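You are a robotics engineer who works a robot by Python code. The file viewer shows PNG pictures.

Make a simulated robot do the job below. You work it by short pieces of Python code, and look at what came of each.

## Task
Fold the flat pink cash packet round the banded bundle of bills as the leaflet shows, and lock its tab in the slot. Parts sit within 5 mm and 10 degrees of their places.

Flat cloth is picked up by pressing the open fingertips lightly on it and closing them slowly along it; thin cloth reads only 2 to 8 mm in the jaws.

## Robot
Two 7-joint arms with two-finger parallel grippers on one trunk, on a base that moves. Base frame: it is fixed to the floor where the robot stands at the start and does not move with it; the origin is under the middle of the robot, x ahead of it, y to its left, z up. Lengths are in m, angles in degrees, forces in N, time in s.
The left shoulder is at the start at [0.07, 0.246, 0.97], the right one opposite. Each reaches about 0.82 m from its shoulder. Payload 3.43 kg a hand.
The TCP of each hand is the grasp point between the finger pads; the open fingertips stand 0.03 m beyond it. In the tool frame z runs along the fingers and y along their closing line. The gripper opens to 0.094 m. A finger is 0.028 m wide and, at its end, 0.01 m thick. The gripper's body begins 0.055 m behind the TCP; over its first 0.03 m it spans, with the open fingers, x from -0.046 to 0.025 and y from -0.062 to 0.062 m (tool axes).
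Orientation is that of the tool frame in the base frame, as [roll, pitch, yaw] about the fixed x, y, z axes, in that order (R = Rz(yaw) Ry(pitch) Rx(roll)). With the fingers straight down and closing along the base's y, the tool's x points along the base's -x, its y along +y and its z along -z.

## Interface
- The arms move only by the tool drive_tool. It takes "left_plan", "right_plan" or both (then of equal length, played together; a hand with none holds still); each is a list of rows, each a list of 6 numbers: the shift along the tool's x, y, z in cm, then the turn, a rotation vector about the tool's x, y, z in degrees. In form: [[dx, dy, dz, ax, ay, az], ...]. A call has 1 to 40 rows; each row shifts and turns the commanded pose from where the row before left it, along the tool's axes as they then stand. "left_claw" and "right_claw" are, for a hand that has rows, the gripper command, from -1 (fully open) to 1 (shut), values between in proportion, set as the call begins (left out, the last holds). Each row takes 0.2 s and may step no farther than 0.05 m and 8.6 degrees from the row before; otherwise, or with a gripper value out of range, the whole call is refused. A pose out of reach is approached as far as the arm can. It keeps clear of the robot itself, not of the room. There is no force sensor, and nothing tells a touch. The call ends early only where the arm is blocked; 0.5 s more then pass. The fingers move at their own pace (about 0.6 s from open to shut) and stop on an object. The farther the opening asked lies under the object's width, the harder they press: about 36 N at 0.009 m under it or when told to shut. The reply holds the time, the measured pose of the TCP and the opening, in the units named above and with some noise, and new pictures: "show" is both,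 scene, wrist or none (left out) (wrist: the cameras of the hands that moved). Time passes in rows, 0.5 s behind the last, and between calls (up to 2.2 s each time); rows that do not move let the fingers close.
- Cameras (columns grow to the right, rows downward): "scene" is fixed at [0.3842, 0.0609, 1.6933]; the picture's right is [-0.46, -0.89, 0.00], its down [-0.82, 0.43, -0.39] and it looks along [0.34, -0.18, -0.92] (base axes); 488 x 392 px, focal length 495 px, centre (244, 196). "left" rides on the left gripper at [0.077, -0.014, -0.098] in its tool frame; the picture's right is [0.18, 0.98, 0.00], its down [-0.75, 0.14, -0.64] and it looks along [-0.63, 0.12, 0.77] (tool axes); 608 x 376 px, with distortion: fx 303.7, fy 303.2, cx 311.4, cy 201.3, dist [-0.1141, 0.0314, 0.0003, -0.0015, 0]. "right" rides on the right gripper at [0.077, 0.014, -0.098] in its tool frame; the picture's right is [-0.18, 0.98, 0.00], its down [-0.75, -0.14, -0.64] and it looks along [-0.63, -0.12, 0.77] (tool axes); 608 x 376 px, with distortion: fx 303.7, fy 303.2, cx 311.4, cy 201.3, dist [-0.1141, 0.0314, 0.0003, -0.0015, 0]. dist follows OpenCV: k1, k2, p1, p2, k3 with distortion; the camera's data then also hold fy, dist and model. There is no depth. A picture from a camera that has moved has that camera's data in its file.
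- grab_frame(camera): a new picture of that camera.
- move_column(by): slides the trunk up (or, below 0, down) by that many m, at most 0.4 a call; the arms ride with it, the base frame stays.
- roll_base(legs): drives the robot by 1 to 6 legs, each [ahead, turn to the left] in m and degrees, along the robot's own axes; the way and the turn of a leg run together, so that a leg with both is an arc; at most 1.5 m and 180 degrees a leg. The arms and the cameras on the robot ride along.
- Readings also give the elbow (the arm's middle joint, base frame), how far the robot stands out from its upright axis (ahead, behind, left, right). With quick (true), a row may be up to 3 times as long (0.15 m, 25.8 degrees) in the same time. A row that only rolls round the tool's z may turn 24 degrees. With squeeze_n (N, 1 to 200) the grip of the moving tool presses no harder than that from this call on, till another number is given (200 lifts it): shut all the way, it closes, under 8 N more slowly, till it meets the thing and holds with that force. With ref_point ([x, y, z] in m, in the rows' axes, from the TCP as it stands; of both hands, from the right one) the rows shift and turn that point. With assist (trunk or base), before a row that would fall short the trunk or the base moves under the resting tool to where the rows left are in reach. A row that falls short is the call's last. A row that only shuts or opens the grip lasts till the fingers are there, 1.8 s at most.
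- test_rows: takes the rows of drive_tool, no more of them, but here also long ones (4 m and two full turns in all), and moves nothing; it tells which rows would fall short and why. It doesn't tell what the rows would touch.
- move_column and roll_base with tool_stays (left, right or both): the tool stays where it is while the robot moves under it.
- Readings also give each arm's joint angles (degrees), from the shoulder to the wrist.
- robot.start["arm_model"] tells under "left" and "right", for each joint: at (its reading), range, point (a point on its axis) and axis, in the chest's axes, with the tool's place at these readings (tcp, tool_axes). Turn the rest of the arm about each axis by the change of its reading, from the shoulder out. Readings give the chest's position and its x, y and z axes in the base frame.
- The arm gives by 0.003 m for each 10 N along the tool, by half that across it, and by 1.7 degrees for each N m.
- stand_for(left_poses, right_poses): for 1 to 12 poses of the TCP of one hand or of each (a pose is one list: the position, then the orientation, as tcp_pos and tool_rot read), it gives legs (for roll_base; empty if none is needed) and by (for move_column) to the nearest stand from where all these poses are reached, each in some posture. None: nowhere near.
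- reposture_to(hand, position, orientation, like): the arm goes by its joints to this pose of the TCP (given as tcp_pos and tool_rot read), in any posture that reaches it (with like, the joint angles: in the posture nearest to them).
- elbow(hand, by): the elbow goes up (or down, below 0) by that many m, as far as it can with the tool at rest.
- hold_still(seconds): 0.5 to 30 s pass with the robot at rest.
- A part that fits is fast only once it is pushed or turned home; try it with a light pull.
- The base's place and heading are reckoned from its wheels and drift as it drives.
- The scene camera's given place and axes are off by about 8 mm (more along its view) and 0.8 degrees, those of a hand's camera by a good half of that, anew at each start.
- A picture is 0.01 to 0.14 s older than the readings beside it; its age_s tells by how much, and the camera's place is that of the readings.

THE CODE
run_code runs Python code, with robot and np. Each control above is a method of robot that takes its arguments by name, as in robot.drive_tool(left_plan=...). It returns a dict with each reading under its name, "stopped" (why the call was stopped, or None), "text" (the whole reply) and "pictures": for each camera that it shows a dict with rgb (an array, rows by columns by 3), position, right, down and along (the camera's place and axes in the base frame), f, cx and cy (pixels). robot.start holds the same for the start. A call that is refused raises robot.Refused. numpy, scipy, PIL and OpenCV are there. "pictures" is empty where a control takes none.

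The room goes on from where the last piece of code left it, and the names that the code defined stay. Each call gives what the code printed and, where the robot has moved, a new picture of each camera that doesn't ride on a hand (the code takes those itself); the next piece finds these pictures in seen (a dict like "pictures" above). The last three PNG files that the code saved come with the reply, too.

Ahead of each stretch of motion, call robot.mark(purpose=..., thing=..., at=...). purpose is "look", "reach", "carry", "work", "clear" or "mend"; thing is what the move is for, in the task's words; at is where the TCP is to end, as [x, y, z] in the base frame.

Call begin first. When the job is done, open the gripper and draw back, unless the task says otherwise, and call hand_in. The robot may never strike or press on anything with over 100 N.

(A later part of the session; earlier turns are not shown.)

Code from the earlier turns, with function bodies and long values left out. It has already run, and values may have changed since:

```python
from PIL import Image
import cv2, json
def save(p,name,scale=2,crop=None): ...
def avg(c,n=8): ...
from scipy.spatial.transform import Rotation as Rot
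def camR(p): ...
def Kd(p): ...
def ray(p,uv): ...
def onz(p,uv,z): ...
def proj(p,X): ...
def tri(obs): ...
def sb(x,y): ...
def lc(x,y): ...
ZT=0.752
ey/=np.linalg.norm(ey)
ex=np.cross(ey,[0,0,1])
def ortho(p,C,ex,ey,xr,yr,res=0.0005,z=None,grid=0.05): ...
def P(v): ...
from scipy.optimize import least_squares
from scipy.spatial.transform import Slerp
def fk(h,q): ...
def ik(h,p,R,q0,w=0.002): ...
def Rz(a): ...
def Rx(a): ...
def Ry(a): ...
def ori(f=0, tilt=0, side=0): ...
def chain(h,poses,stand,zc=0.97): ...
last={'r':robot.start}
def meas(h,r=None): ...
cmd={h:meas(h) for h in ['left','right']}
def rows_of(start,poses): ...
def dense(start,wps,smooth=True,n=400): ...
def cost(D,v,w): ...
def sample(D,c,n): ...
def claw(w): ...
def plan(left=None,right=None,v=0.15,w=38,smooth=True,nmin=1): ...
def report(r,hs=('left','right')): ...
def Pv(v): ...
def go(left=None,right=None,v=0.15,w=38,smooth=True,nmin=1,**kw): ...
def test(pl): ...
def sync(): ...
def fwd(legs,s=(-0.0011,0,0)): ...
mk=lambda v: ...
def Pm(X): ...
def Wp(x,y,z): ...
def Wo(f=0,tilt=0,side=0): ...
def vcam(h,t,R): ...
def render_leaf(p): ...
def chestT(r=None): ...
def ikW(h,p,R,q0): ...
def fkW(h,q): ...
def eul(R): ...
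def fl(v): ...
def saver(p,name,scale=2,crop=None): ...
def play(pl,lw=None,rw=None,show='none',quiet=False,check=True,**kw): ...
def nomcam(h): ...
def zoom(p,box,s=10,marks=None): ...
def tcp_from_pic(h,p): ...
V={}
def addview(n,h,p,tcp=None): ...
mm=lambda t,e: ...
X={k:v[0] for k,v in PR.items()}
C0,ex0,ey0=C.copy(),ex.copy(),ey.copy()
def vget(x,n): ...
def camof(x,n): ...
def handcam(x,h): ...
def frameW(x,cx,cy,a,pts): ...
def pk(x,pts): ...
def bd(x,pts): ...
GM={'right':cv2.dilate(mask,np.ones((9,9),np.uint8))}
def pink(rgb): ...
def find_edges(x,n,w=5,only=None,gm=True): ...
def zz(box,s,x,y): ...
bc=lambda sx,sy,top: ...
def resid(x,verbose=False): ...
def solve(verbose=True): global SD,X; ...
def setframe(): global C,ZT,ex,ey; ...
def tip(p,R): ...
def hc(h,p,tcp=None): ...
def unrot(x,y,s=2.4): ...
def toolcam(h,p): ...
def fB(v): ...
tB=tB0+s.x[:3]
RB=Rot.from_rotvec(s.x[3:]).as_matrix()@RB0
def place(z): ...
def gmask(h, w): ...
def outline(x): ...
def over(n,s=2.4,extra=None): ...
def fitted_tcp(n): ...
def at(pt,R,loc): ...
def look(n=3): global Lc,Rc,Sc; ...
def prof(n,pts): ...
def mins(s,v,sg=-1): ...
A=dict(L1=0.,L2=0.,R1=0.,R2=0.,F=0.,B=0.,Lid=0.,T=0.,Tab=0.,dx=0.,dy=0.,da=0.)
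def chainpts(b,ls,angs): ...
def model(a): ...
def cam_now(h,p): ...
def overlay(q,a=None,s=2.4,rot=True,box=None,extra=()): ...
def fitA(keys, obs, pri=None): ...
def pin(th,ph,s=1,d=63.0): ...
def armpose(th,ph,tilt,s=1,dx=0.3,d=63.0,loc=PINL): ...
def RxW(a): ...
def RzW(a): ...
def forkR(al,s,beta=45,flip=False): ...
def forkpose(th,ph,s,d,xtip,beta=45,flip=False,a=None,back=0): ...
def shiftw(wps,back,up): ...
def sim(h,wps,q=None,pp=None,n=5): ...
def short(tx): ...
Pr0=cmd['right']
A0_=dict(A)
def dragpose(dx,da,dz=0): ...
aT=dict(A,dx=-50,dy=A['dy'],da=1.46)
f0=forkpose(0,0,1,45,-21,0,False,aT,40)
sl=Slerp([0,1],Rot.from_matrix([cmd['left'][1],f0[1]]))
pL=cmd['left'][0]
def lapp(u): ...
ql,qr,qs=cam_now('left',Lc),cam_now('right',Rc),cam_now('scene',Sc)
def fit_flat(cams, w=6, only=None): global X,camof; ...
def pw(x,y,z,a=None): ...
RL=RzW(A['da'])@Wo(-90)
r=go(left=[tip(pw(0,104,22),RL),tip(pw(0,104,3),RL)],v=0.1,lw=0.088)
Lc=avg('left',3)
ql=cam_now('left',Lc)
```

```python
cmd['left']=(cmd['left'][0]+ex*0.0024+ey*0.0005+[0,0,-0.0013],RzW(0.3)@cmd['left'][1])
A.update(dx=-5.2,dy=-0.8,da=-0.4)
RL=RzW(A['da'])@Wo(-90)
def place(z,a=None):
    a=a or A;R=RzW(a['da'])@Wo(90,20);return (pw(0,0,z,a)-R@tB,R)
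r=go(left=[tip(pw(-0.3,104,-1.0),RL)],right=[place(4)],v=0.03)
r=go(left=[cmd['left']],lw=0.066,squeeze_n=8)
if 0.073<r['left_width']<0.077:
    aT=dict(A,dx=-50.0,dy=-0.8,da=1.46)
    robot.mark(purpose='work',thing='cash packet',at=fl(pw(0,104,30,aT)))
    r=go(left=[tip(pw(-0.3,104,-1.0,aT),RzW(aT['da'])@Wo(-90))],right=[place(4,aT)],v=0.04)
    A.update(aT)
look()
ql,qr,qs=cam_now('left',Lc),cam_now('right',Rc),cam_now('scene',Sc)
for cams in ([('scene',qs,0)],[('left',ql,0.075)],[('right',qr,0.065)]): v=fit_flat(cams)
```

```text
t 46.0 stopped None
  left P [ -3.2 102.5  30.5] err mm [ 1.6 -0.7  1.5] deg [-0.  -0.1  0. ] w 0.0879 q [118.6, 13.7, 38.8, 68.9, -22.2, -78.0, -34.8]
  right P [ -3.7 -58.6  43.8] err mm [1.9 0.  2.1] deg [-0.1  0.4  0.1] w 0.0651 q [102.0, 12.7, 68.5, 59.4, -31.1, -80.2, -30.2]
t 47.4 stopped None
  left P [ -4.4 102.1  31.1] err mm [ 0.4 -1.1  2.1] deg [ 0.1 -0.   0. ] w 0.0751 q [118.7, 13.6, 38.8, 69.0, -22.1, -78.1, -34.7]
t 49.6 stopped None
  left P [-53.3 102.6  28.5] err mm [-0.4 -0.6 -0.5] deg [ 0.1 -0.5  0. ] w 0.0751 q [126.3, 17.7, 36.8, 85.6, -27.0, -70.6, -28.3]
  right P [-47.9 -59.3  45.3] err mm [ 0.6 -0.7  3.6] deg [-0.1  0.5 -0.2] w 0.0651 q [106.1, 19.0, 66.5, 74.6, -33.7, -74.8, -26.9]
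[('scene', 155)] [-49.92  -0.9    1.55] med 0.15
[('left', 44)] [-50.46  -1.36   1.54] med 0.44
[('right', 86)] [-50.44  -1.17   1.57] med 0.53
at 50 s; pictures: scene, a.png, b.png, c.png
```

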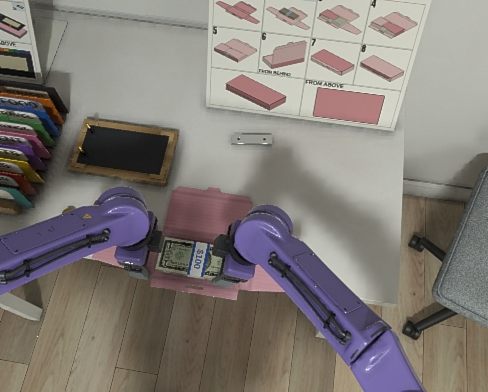

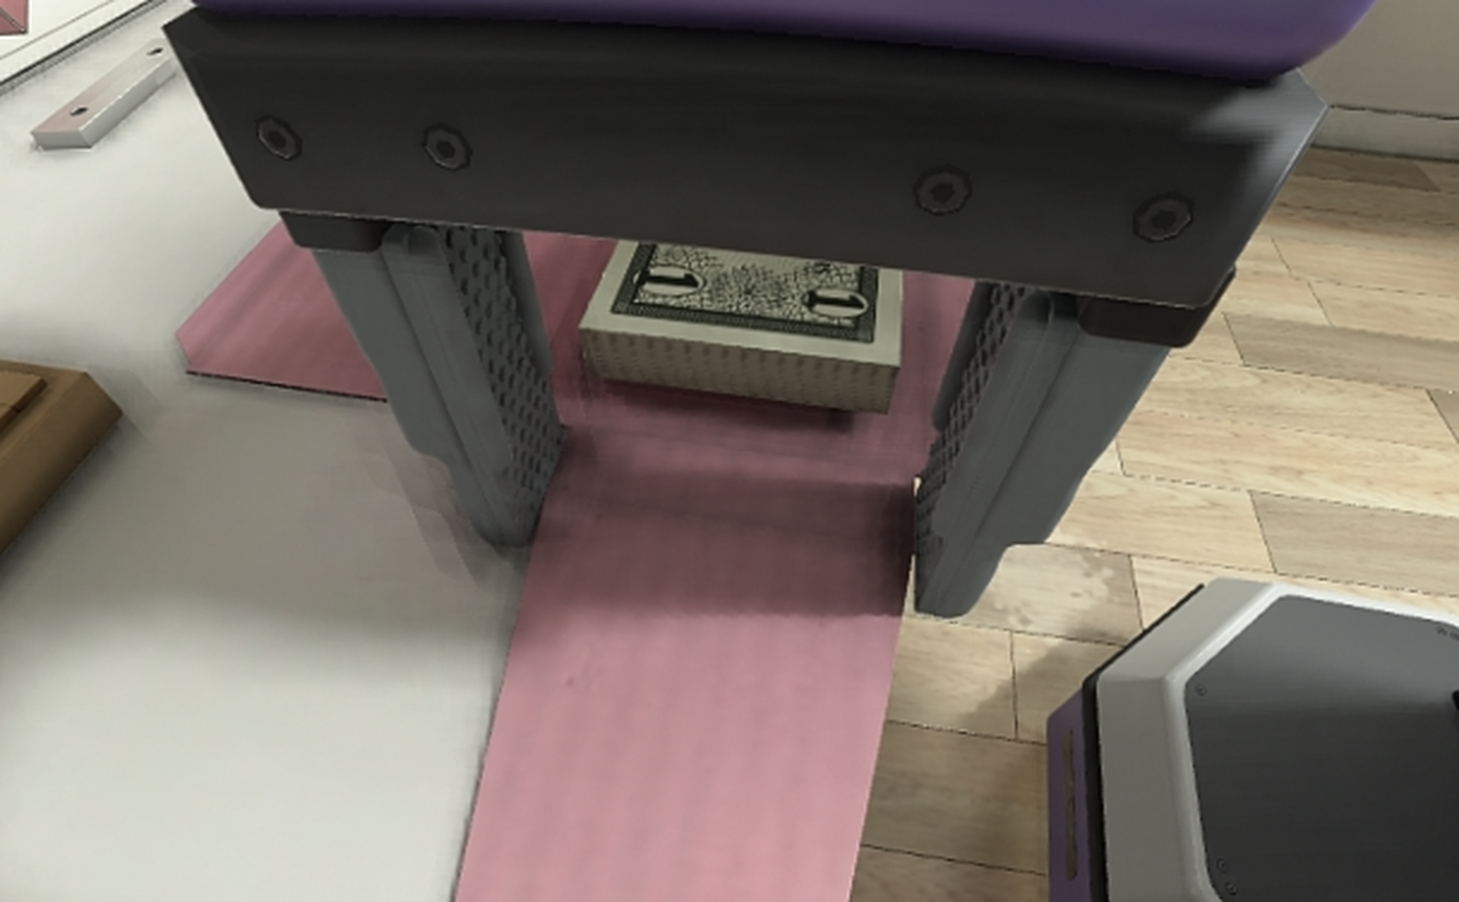

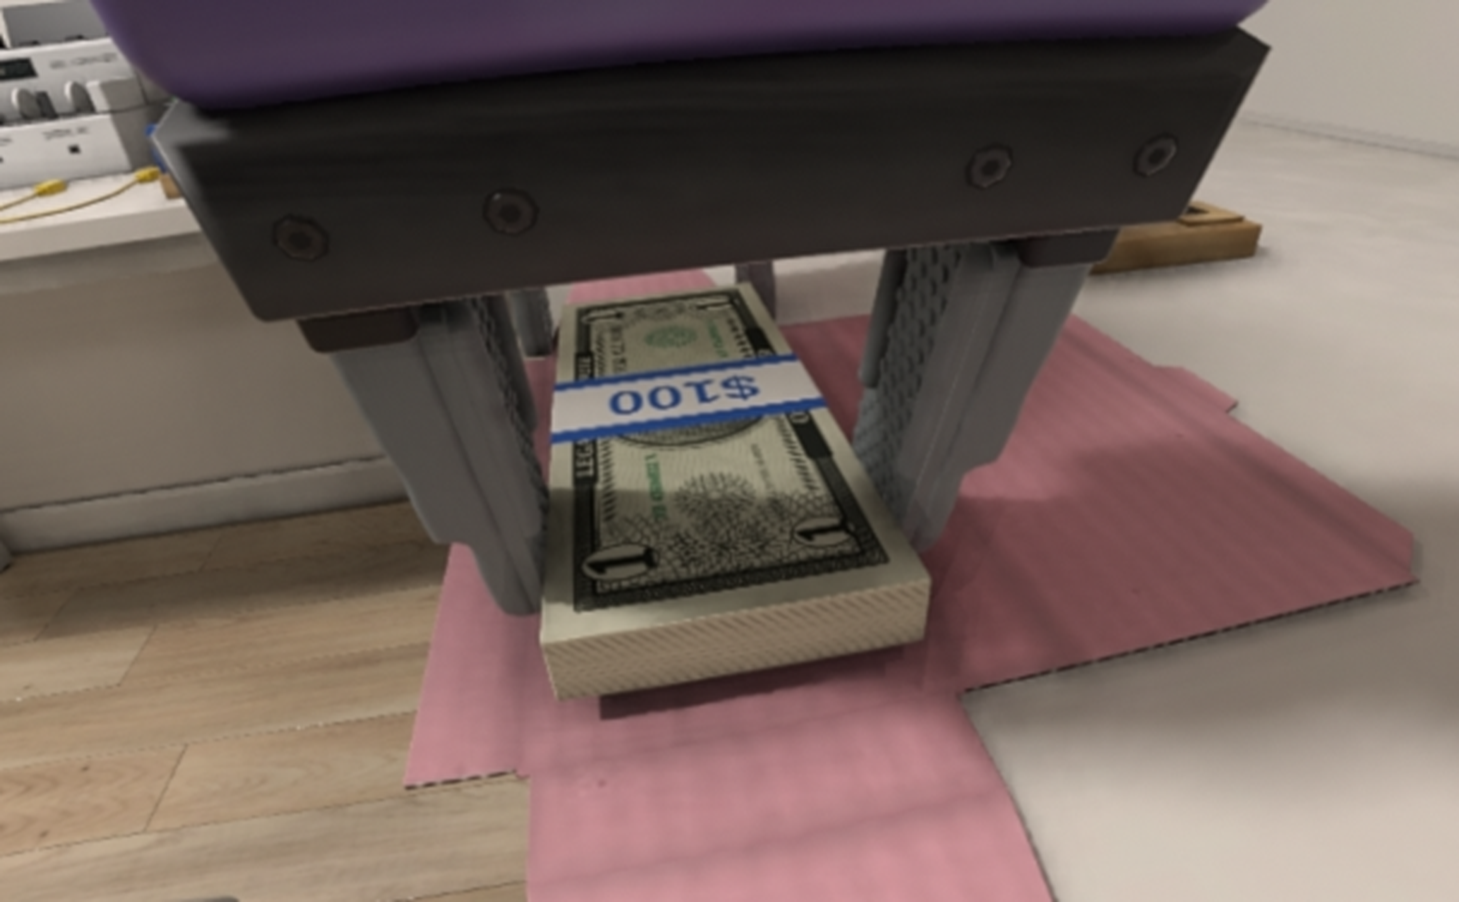

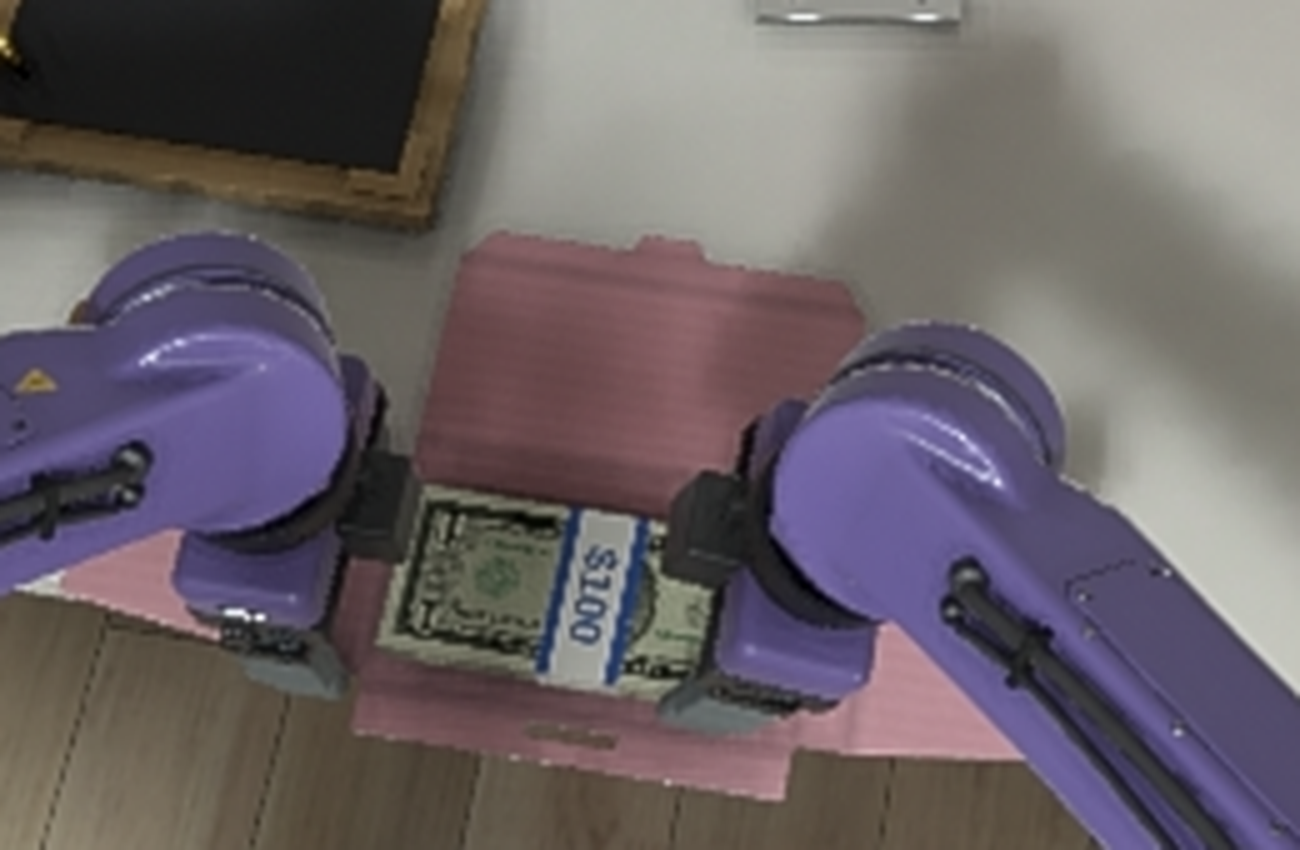

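```python
A.update(dx=-50.1,dy=-1.0,da=1.55)
def pl_(Xw,a=None):
    a=a or A;v=(P(Xw)-[0,0,ZT])*1000;return Rz(-a['da'])@(v-[a['dx'],a['dy'],0])
def locate(h,pic,wd,only=None,w=6,extra_mask=None):
    global camof
    t,R=meas(h);R=Rot.from_matrix([R,tcp_from_pic(h,pic)[1]]).mean().as_matrix()
    x=dict(X);c=Wp(A['dx'],A['dy'],0);x['px']=(c-C0)@ex0*1000;x['py']=(c-C0)@ey0*1000;x['pa']=X['pa']+A['da'];E=outline(x)
    GM[h]=gmask(h,wd)
    if extra_mask is not None: cv2.fillPoly(GM[h],[np.array(extra_mask)],1)
    v=np.zeros(6)
    for it in range(2):
        mk=lambda v:hc(h,pic,(t+v[:3]/1000,Rot.from_rotvec(np.radians(v[3:])).as_matrix()@R))
        q=mk(v);V['tmp']=dict(h=h,p=q);keep=camof;camof=lambda x_,n:q
        try: o=find_edges(x,'tmp',w if it==0 else 4,only)
        finally: camof=keep;V.pop('tmp')
        i=o[:,0].astype(int);p=E[i,0]+(E[i,1]-E[i,0])*o[:,1:2];Pw=pk(x,np.c_[p,0.7*o[:,2]])
        f=lambda v:np.r_[((proj(mk(v),Pw)-o[:,3:5])*o[:,5:7]).sum(1),v[:3]/3,v[3:]/0.2]
        s=least_squares(f,v,loss='cauchy',f_scale=0.7);v=s.x
    T=t+v[:3]/1000;Rn=Rot.from_rotvec(np.radians(v[3:])).as_matrix()@R
    print(h,len(o),'med',np.median(np.abs(s.fun[:-6])).round(2),'seen',pl_(T).round(1),'cmd',pl_(cmd[h][0]).round(1),'read',pl_(t).round(1),'rot-cmd',Pv(np.degrees(Rot.from_matrix(Rn@cmd[h][1].T).as_rotvec())).round(2))
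    return T,Rn
TL=locate('left',Lc,0.075);TR=locate('right',Rc,0.065,extra_mask=[(215,80),(390,80),(390,270),(215,270)])
print('bundle',pl_(TR[0]+TR[1]@tB).round(1),Pv(TR[1]@RB[:,0]))
```

```text
left 44 med 0.07 seen [ -0.4 104.3  29.4] cmd [ -0.  104.2  29. ] read [ -0.4 103.6  28.5] rot-cmd [ 0.19 -0.46  0.02]
right 80 med 0.1 seen [  1.8 -57.2  44.1] cmd [  0.  -57.7  41.7] read [  0.6 -58.3  45.3] rot-cmd [-0.    0.5  -0.28]
bundle [1.8 0.7 6.4] [-0.016   0.9998 -0.0089]
at 50 s; pictures: none, as the robot has not moved
```

```python
cmd['right']=TR
robot.mark(purpose='carry',thing='bundle of bills',at=fl(place(-2.8)[0]))
r=go(right=[place(-2.8)],v=0.03)
f0=forkpose(0,0,1,45,-19.5,0,False,None,32)
pL=cmd['left'][0];sl=Slerp([0,1],Rot.from_matrix([cmd['left'][1],f0[1]]))
wps=[(pL+[0,0,0.02],sl(0.02).as_matrix()),(pw(-45,125,75),sl(0.35).as_matrix()),(pw(-85,145,45),sl(0.75).as_matrix()),f0]
pl=plan(left=wps,v=0.15,w=36)
for p,R in pl['left']:
    print(pl_(p).round(),[pl_(p+R@np.array([0,y,0.03])).round() for y in (-0.055,-0.02,0.02,0.055)])
test(pl)
```

```text
t 50.4 stopped None
  right P [-48.4 -58.3  37.6] err mm [0.1 0.5 2.7] deg [ 0.1 -0.1  0.1] w 0.0651 q [104.4, 19.8, 67.6, 75.7, -36.5, -73.9, -26.7]
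[ -0. 104.  39.] [array([-55., 104.,   9.]), array([-20., 104.,   9.]), array([ 20., 104.,  10.]), array([ 55., 104.,  10.])]
[ -1. 105.  54.] [array([-53., 105.,  19.]), array([-18., 105.,  22.]), array([ 21., 105.,  25.]), array([ 56., 105.,  28.])]
[ -9. 108.  63.] [array([-57., 108.,  22.]), array([-22., 108.,  29.]), array([ 17., 108.,  38.]), array([ 51., 108.,  45.])]
[-22. 114.  70.] [array([-64., 114.,  24.]), array([-31., 114.,  35.]), array([  7., 114.,  48.]), array([ 40., 114.,  59.])]
[-36. 121.  74.] [array([-72., 121.,  23.]), array([-41., 121.,  38.]), array([ -5., 121.,  56.]), array([ 27., 121.,  71.])]
[-47. 126.  75.] [array([-77., 126.,  20.]), array([-47., 126.,  39.]), array([-14., 126.,  61.]), array([ 16., 126.,  80.])]
[-57. 131.  73.] [array([-79., 131.,  14.]), array([-53., 131.,  37.]), array([-22., 131.,  62.]), array([  5., 131.,  85.])]
[-67. 136.  67.] [array([-82., 136.,   7.]), array([-59., 136.,  32.]), array([-31., 136.,  62.]), array([ -7., 136.,  87.])]
[-76. 140.  60.] [array([-84., 140.,  -2.]), array([-64., 140.,  27.]), array([-40., 140.,  59.]), array([-19., 140.,  87.])]
[-83. 144.  52.] [array([-83., 144., -10.]), array([-66., 144.,  20.]), array([-47., 144.,  55.]), array([-30., 144.,  86.])]
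[-85. 145.  44.] [array([-78., 145., -18.]), array([-65., 145.,  14.]), array([-50., 145.,  52.]), array([-37., 145.,  84.])]
[-85. 146.  33.] [array([-70., 146., -28.]), array([-61., 146.,   6.]), array([-51., 146.,  44.]), array([-42., 146.,  78.])]
[-84. 147.  18.] [array([-62., 147., -40.]), array([-57., 147.,  -5.]), array([-52., 147.,  34.]), array([-47., 147.,  69.])]
[-83. 148.   6.] [array([-55., 148., -50.]), array([-53., 148., -15.]), array([-52., 148.,  25.]), array([-50., 148.,  60.])]
[-82. 149.   0.] [array([-52., 149., -55.]), array([-52., 149., -20.]), array([-52., 149.,  20.]), array([-52., 149.,  55.])]
every row is in reach
at 50 s; pictures: scene
```

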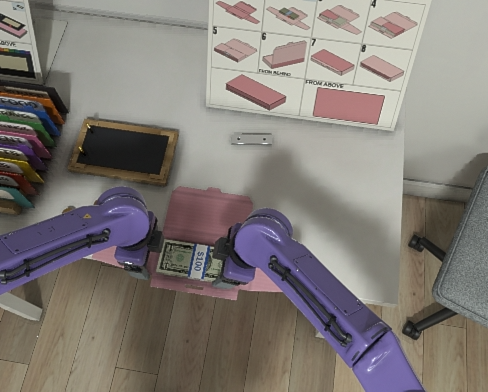

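```python
robot.mark(purpose='reach',thing='left flap of the cash packet',at=fl(forkpose(0,0,1,45,-19.5,0)[0]))
r=play({'left':[cmd['left']]+pl['left'][:3]},lw=0.084,quiet=True)
r=play({'left':pl['left'][3:]},lw=0.022)
look()
TR=locate('right',Rc,0.065,extra_mask=[(215,80),(390,80),(390,270),(215,270)]);print('bundle',pl_(TR[0]+TR[1]@tB).round(1),Pv(TR[1]@RB[:,0]))
ql=cam_now('left',Lc);Image.fromarray(overlay(ql)).save('a.png')
print(fit_flat([('scene',cam_now('scene',Sc),0)]))
```

```text
t 54.9 stopped None
  left P [-135.9  145.5   -1.9] err mm [-0.3 -0.2 -2.4] deg [ 0.2 -0.3 -0. ] w 0.0421 q [111.6, 16.2, 19.6, 130.3, -134.5, -134.2, 114.3]
right 80 med 0.09 seen [ -0.2 -57.8  36.8] cmd [ -0.  -57.9  34.9] read [ -1.6 -57.9  37.7] rot-cmd [ 0.06  0.01 -0.09]
bundle [-0.1  0.1 -0.9] [-0.0208  0.9998 -0.0081]
[('scene', 213)] [-50.37  -1.13   1.51] med 0.12
[-50.3747  -1.1311   1.5081]
at 56 s; pictures: scene, b.png, c.png, a.png
```

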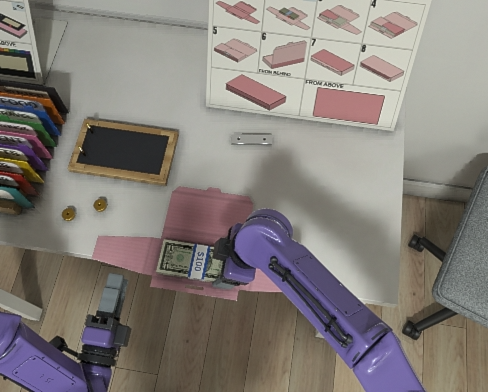

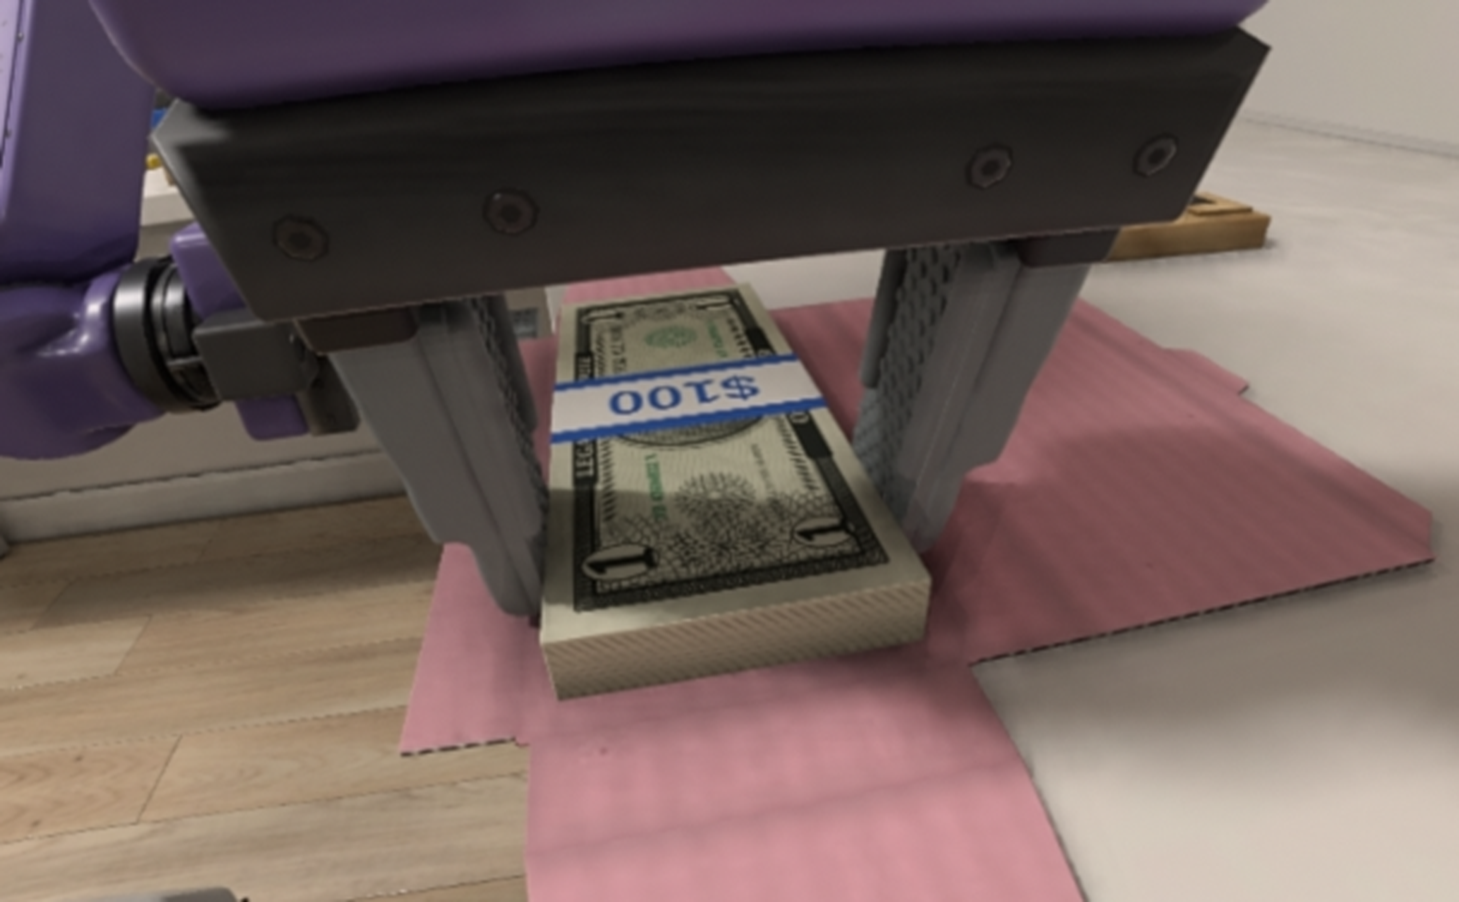

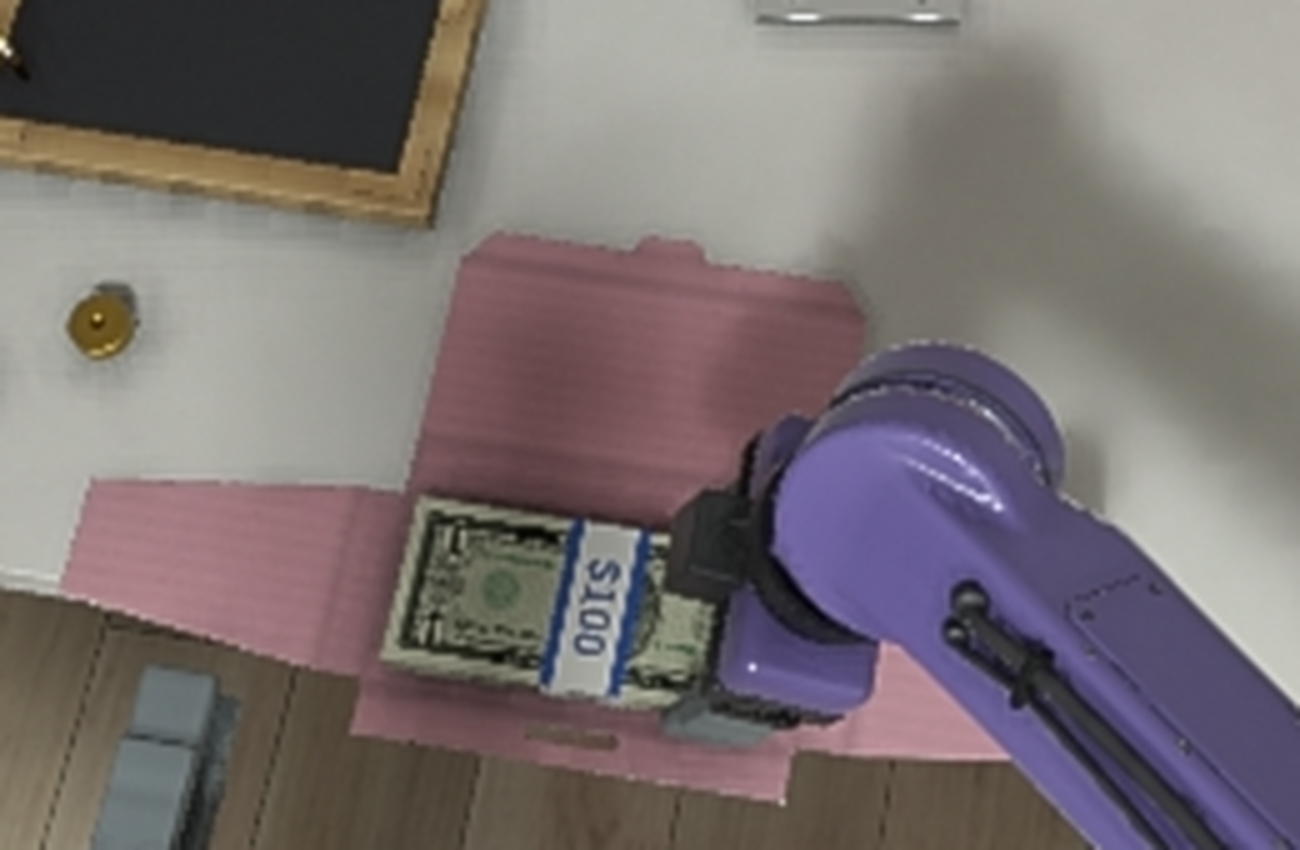

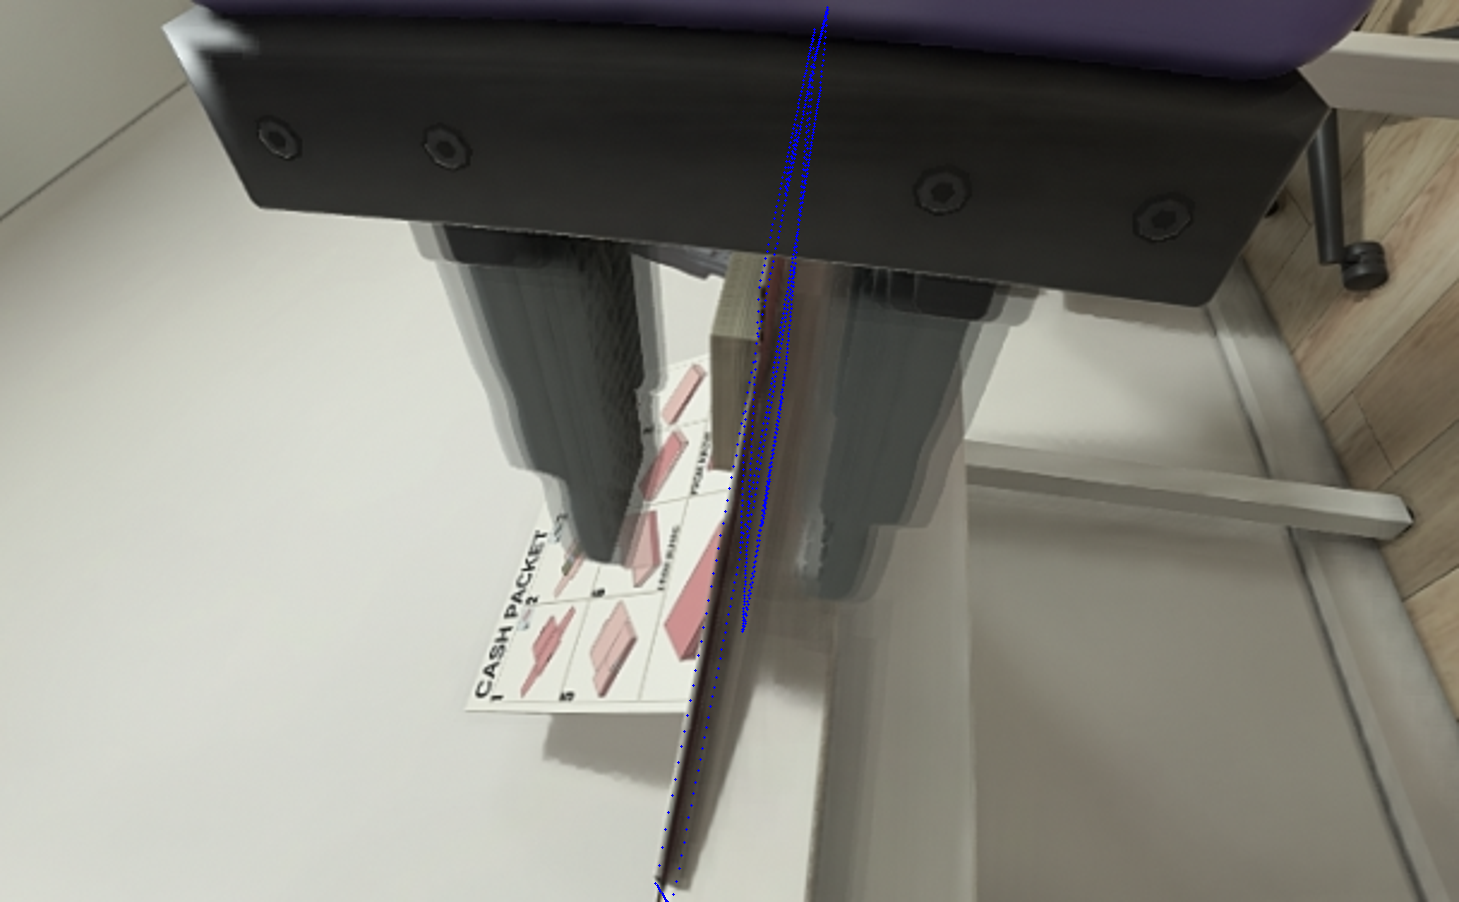

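```python
A.update(dx=-50.3,dy=-1.1,da=1.52)
Lc=avg('left',4)
ql=hc('left',Lc,cmd['left'])
edge=[(Wp(-68.3-0.0255*60,60,0),Wp(-68.3-0.0255*260,260,0)),(Wp(-68.3-0.0255*60,60,-30),Wp(-68.3-0.0255*260,260,-30))]
Image.fromarray(overlay(ql,s=5,box=(200,0,400,290),extra=edge)).save('a.png');saver(Lc,'b.png',5,(200,0,400,290))
print(pl_(tcp_from_pic('left',Lc)[0]),pl_(cmd['left'][0]))
```

```text
[-79.8568 146.8935  -1.6607] [-81.3754 149.052    0.5   ]
at 56 s; pictures: a.png, b.png
```

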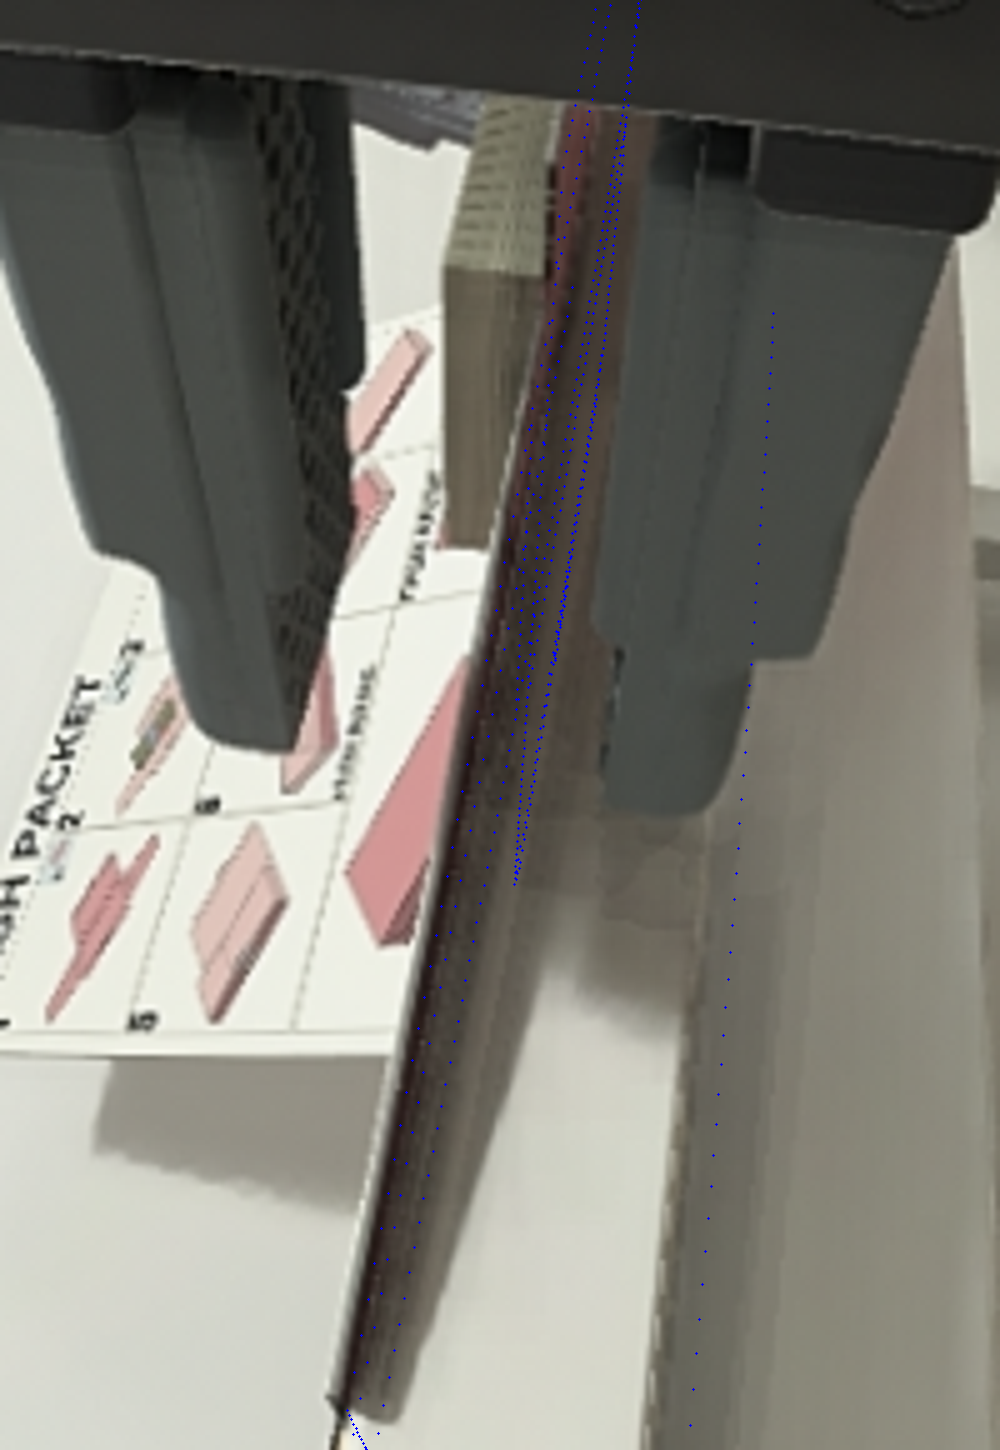

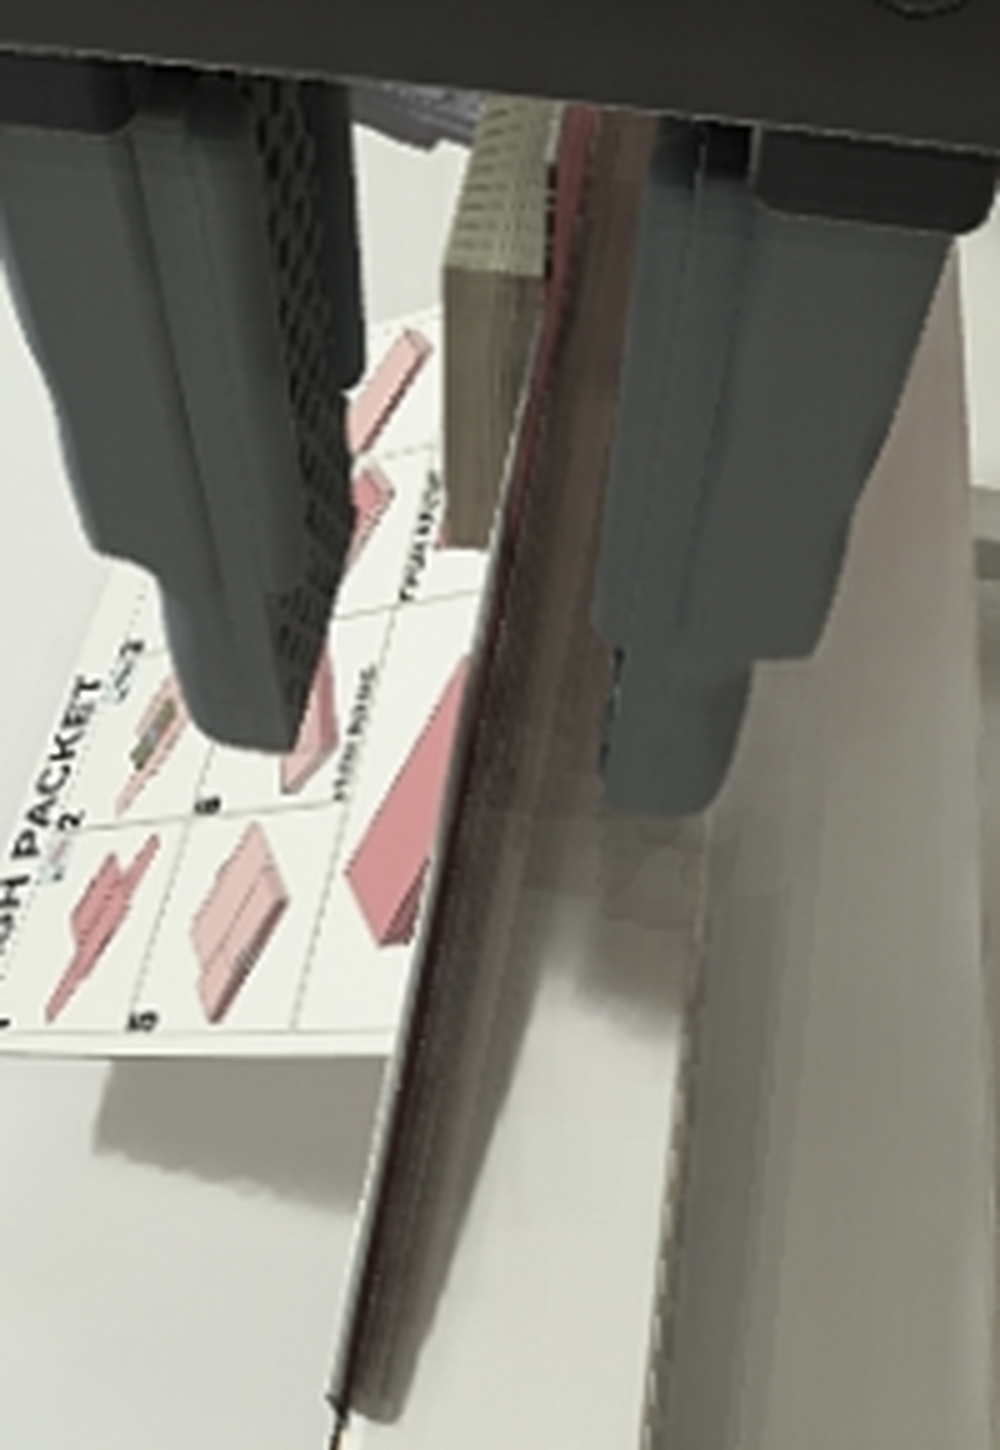

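```python
cmd['left']=(cmd['left'][0]+[0,0,-0.0013],cmd['left'][1])
DF=50;XT=-20.5
def fp(t,p_,s,**k):
    p,R=forkpose(t,p_,s,DF,XT,0,False,None,k.get('back',0));return p+[0,0,k.get('dz',0)/1000],R
r=go(left=[fp(0,0,1,back=18,dz=0.5),fp(0,0,1,dz=0.5)],v=0.05,lw=0.009,squeeze_n=200)
Lc=avg('left',2);saver(Lc,'a.png',5,(200,0,400,290))
r=go(left=[cmd['left']],lw=0.0,squeeze_n=8)
Lc=avg('left',2);saver(Lc,'b.png',5,(200,0,400,290))
pl=plan(left=[fp(t,t,1) for t in np.linspace(0,82,24)[1:]],v=0.08,w=34,smooth=False);print(len(pl['left']));test(pl)
```

```text
t 57.3 stopped None
  left P [-102.7  151.4    2.3] err mm [ 2.2 -0.1  1.3] deg [ 0.  -0.4 -0. ] w 0.0086 q [114.8, 13.0, 17.0, 126.1, -137.6, -124.7, 112.5]
t 58.1 stopped None
  left P [-102.8  150.9    2.3] err mm [ 2.1 -0.6  1.3] deg [ 0.1 -0.4  0.1] w 0.0001 q [114.8, 13.0, 17.0, 126.2, -137.5, -124.7, 112.4]
27
every row is in reach
at 58 s; pictures: scene, a.png, b.png
```

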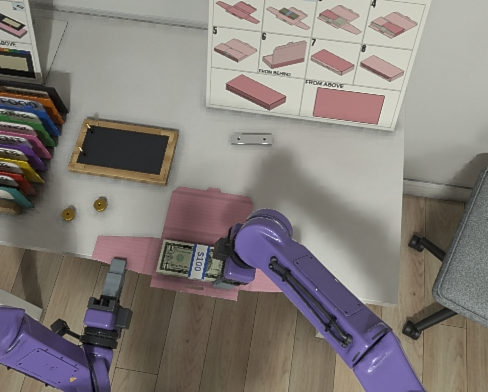

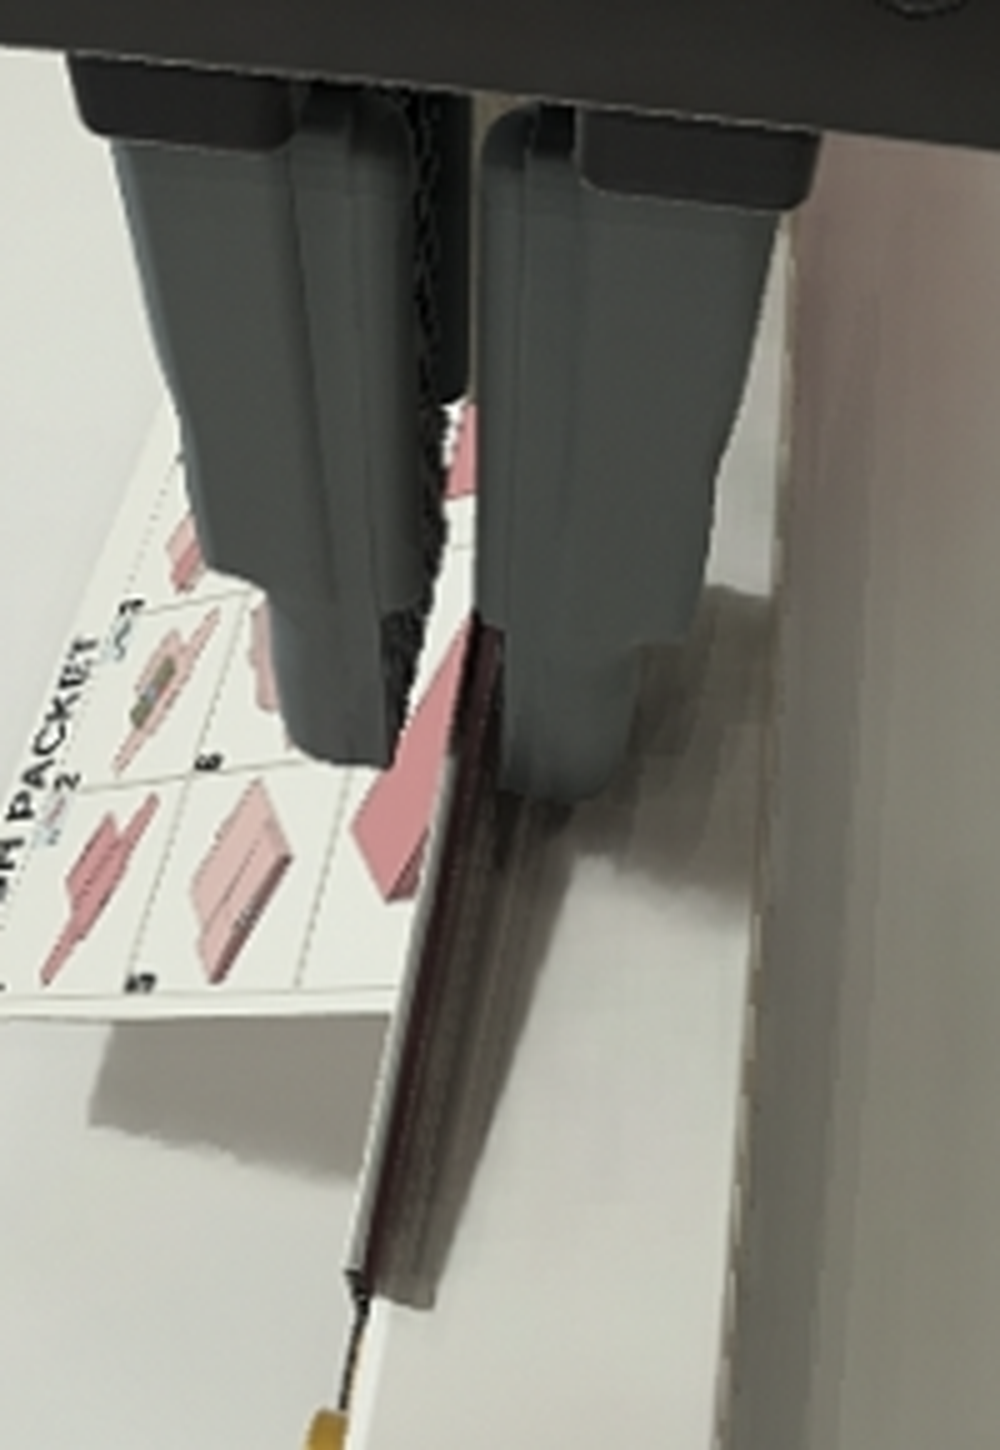

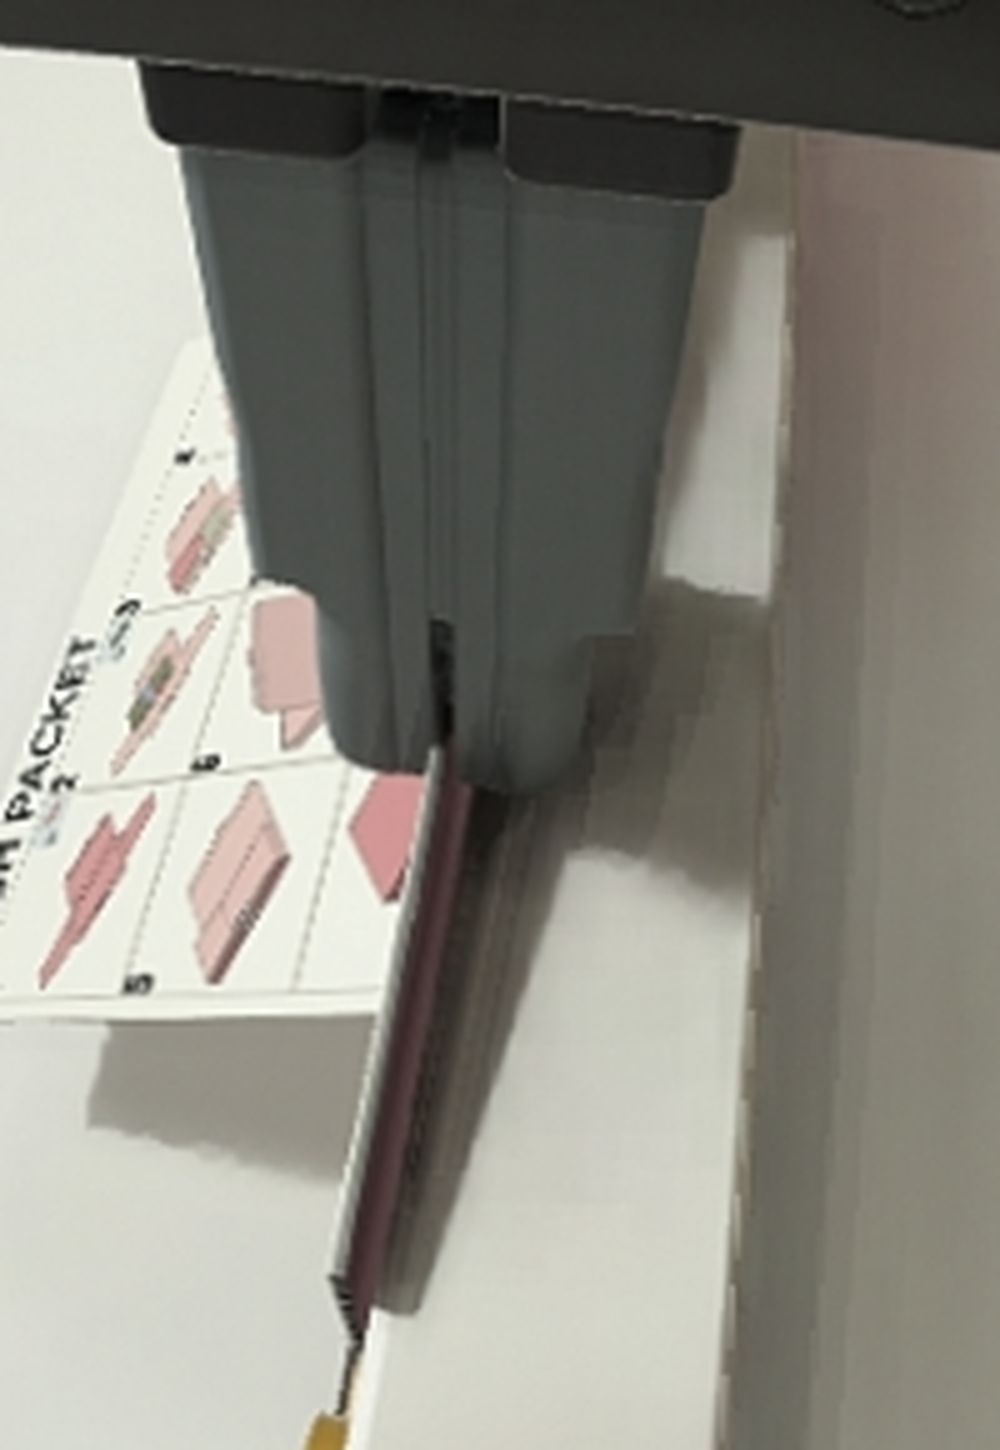

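```python
robot.mark(purpose='work',thing='left flap of the cash packet',at=fl(fp(82,82,1)[0]))
r=go(left=[fp(t,t,1) for t in np.linspace(0,45,16)[1:]],v=0.08,w=34,smooth=False)
A.update(L1=45,L2=45)
def look2(n=3,sl=2.4):
    global Lc,Rc,Sc,ql,qr,qs
    Lc=avg('left',n);Rc=avg('right',n);Sc=avg('scene',n)
    ql,qr,qs=cam_now('left',Lc),cam_now('right',Rc),cam_now('scene',Sc)
    Image.fromarray(overlay(ql)).save('a.png');Image.fromarray(overlay(qr)).save('b.png');Image.fromarray(overlay(qs,s=5,rot=False,box=(80,160,340,330))).save('c.png')
look2()
```

```text
t 61.7 stopped None
  left P [-102.7   97.3   63.5] err mm [ 0.7  1.2 -0.1] deg [-0.1 -0.3 -0.1] w 0.0001 q [132.9, -9.5, 20.0, 130.3, -120.4, -111.3, 27.7]
at 62 s; pictures: scene, a.png, b.png, c.png
```

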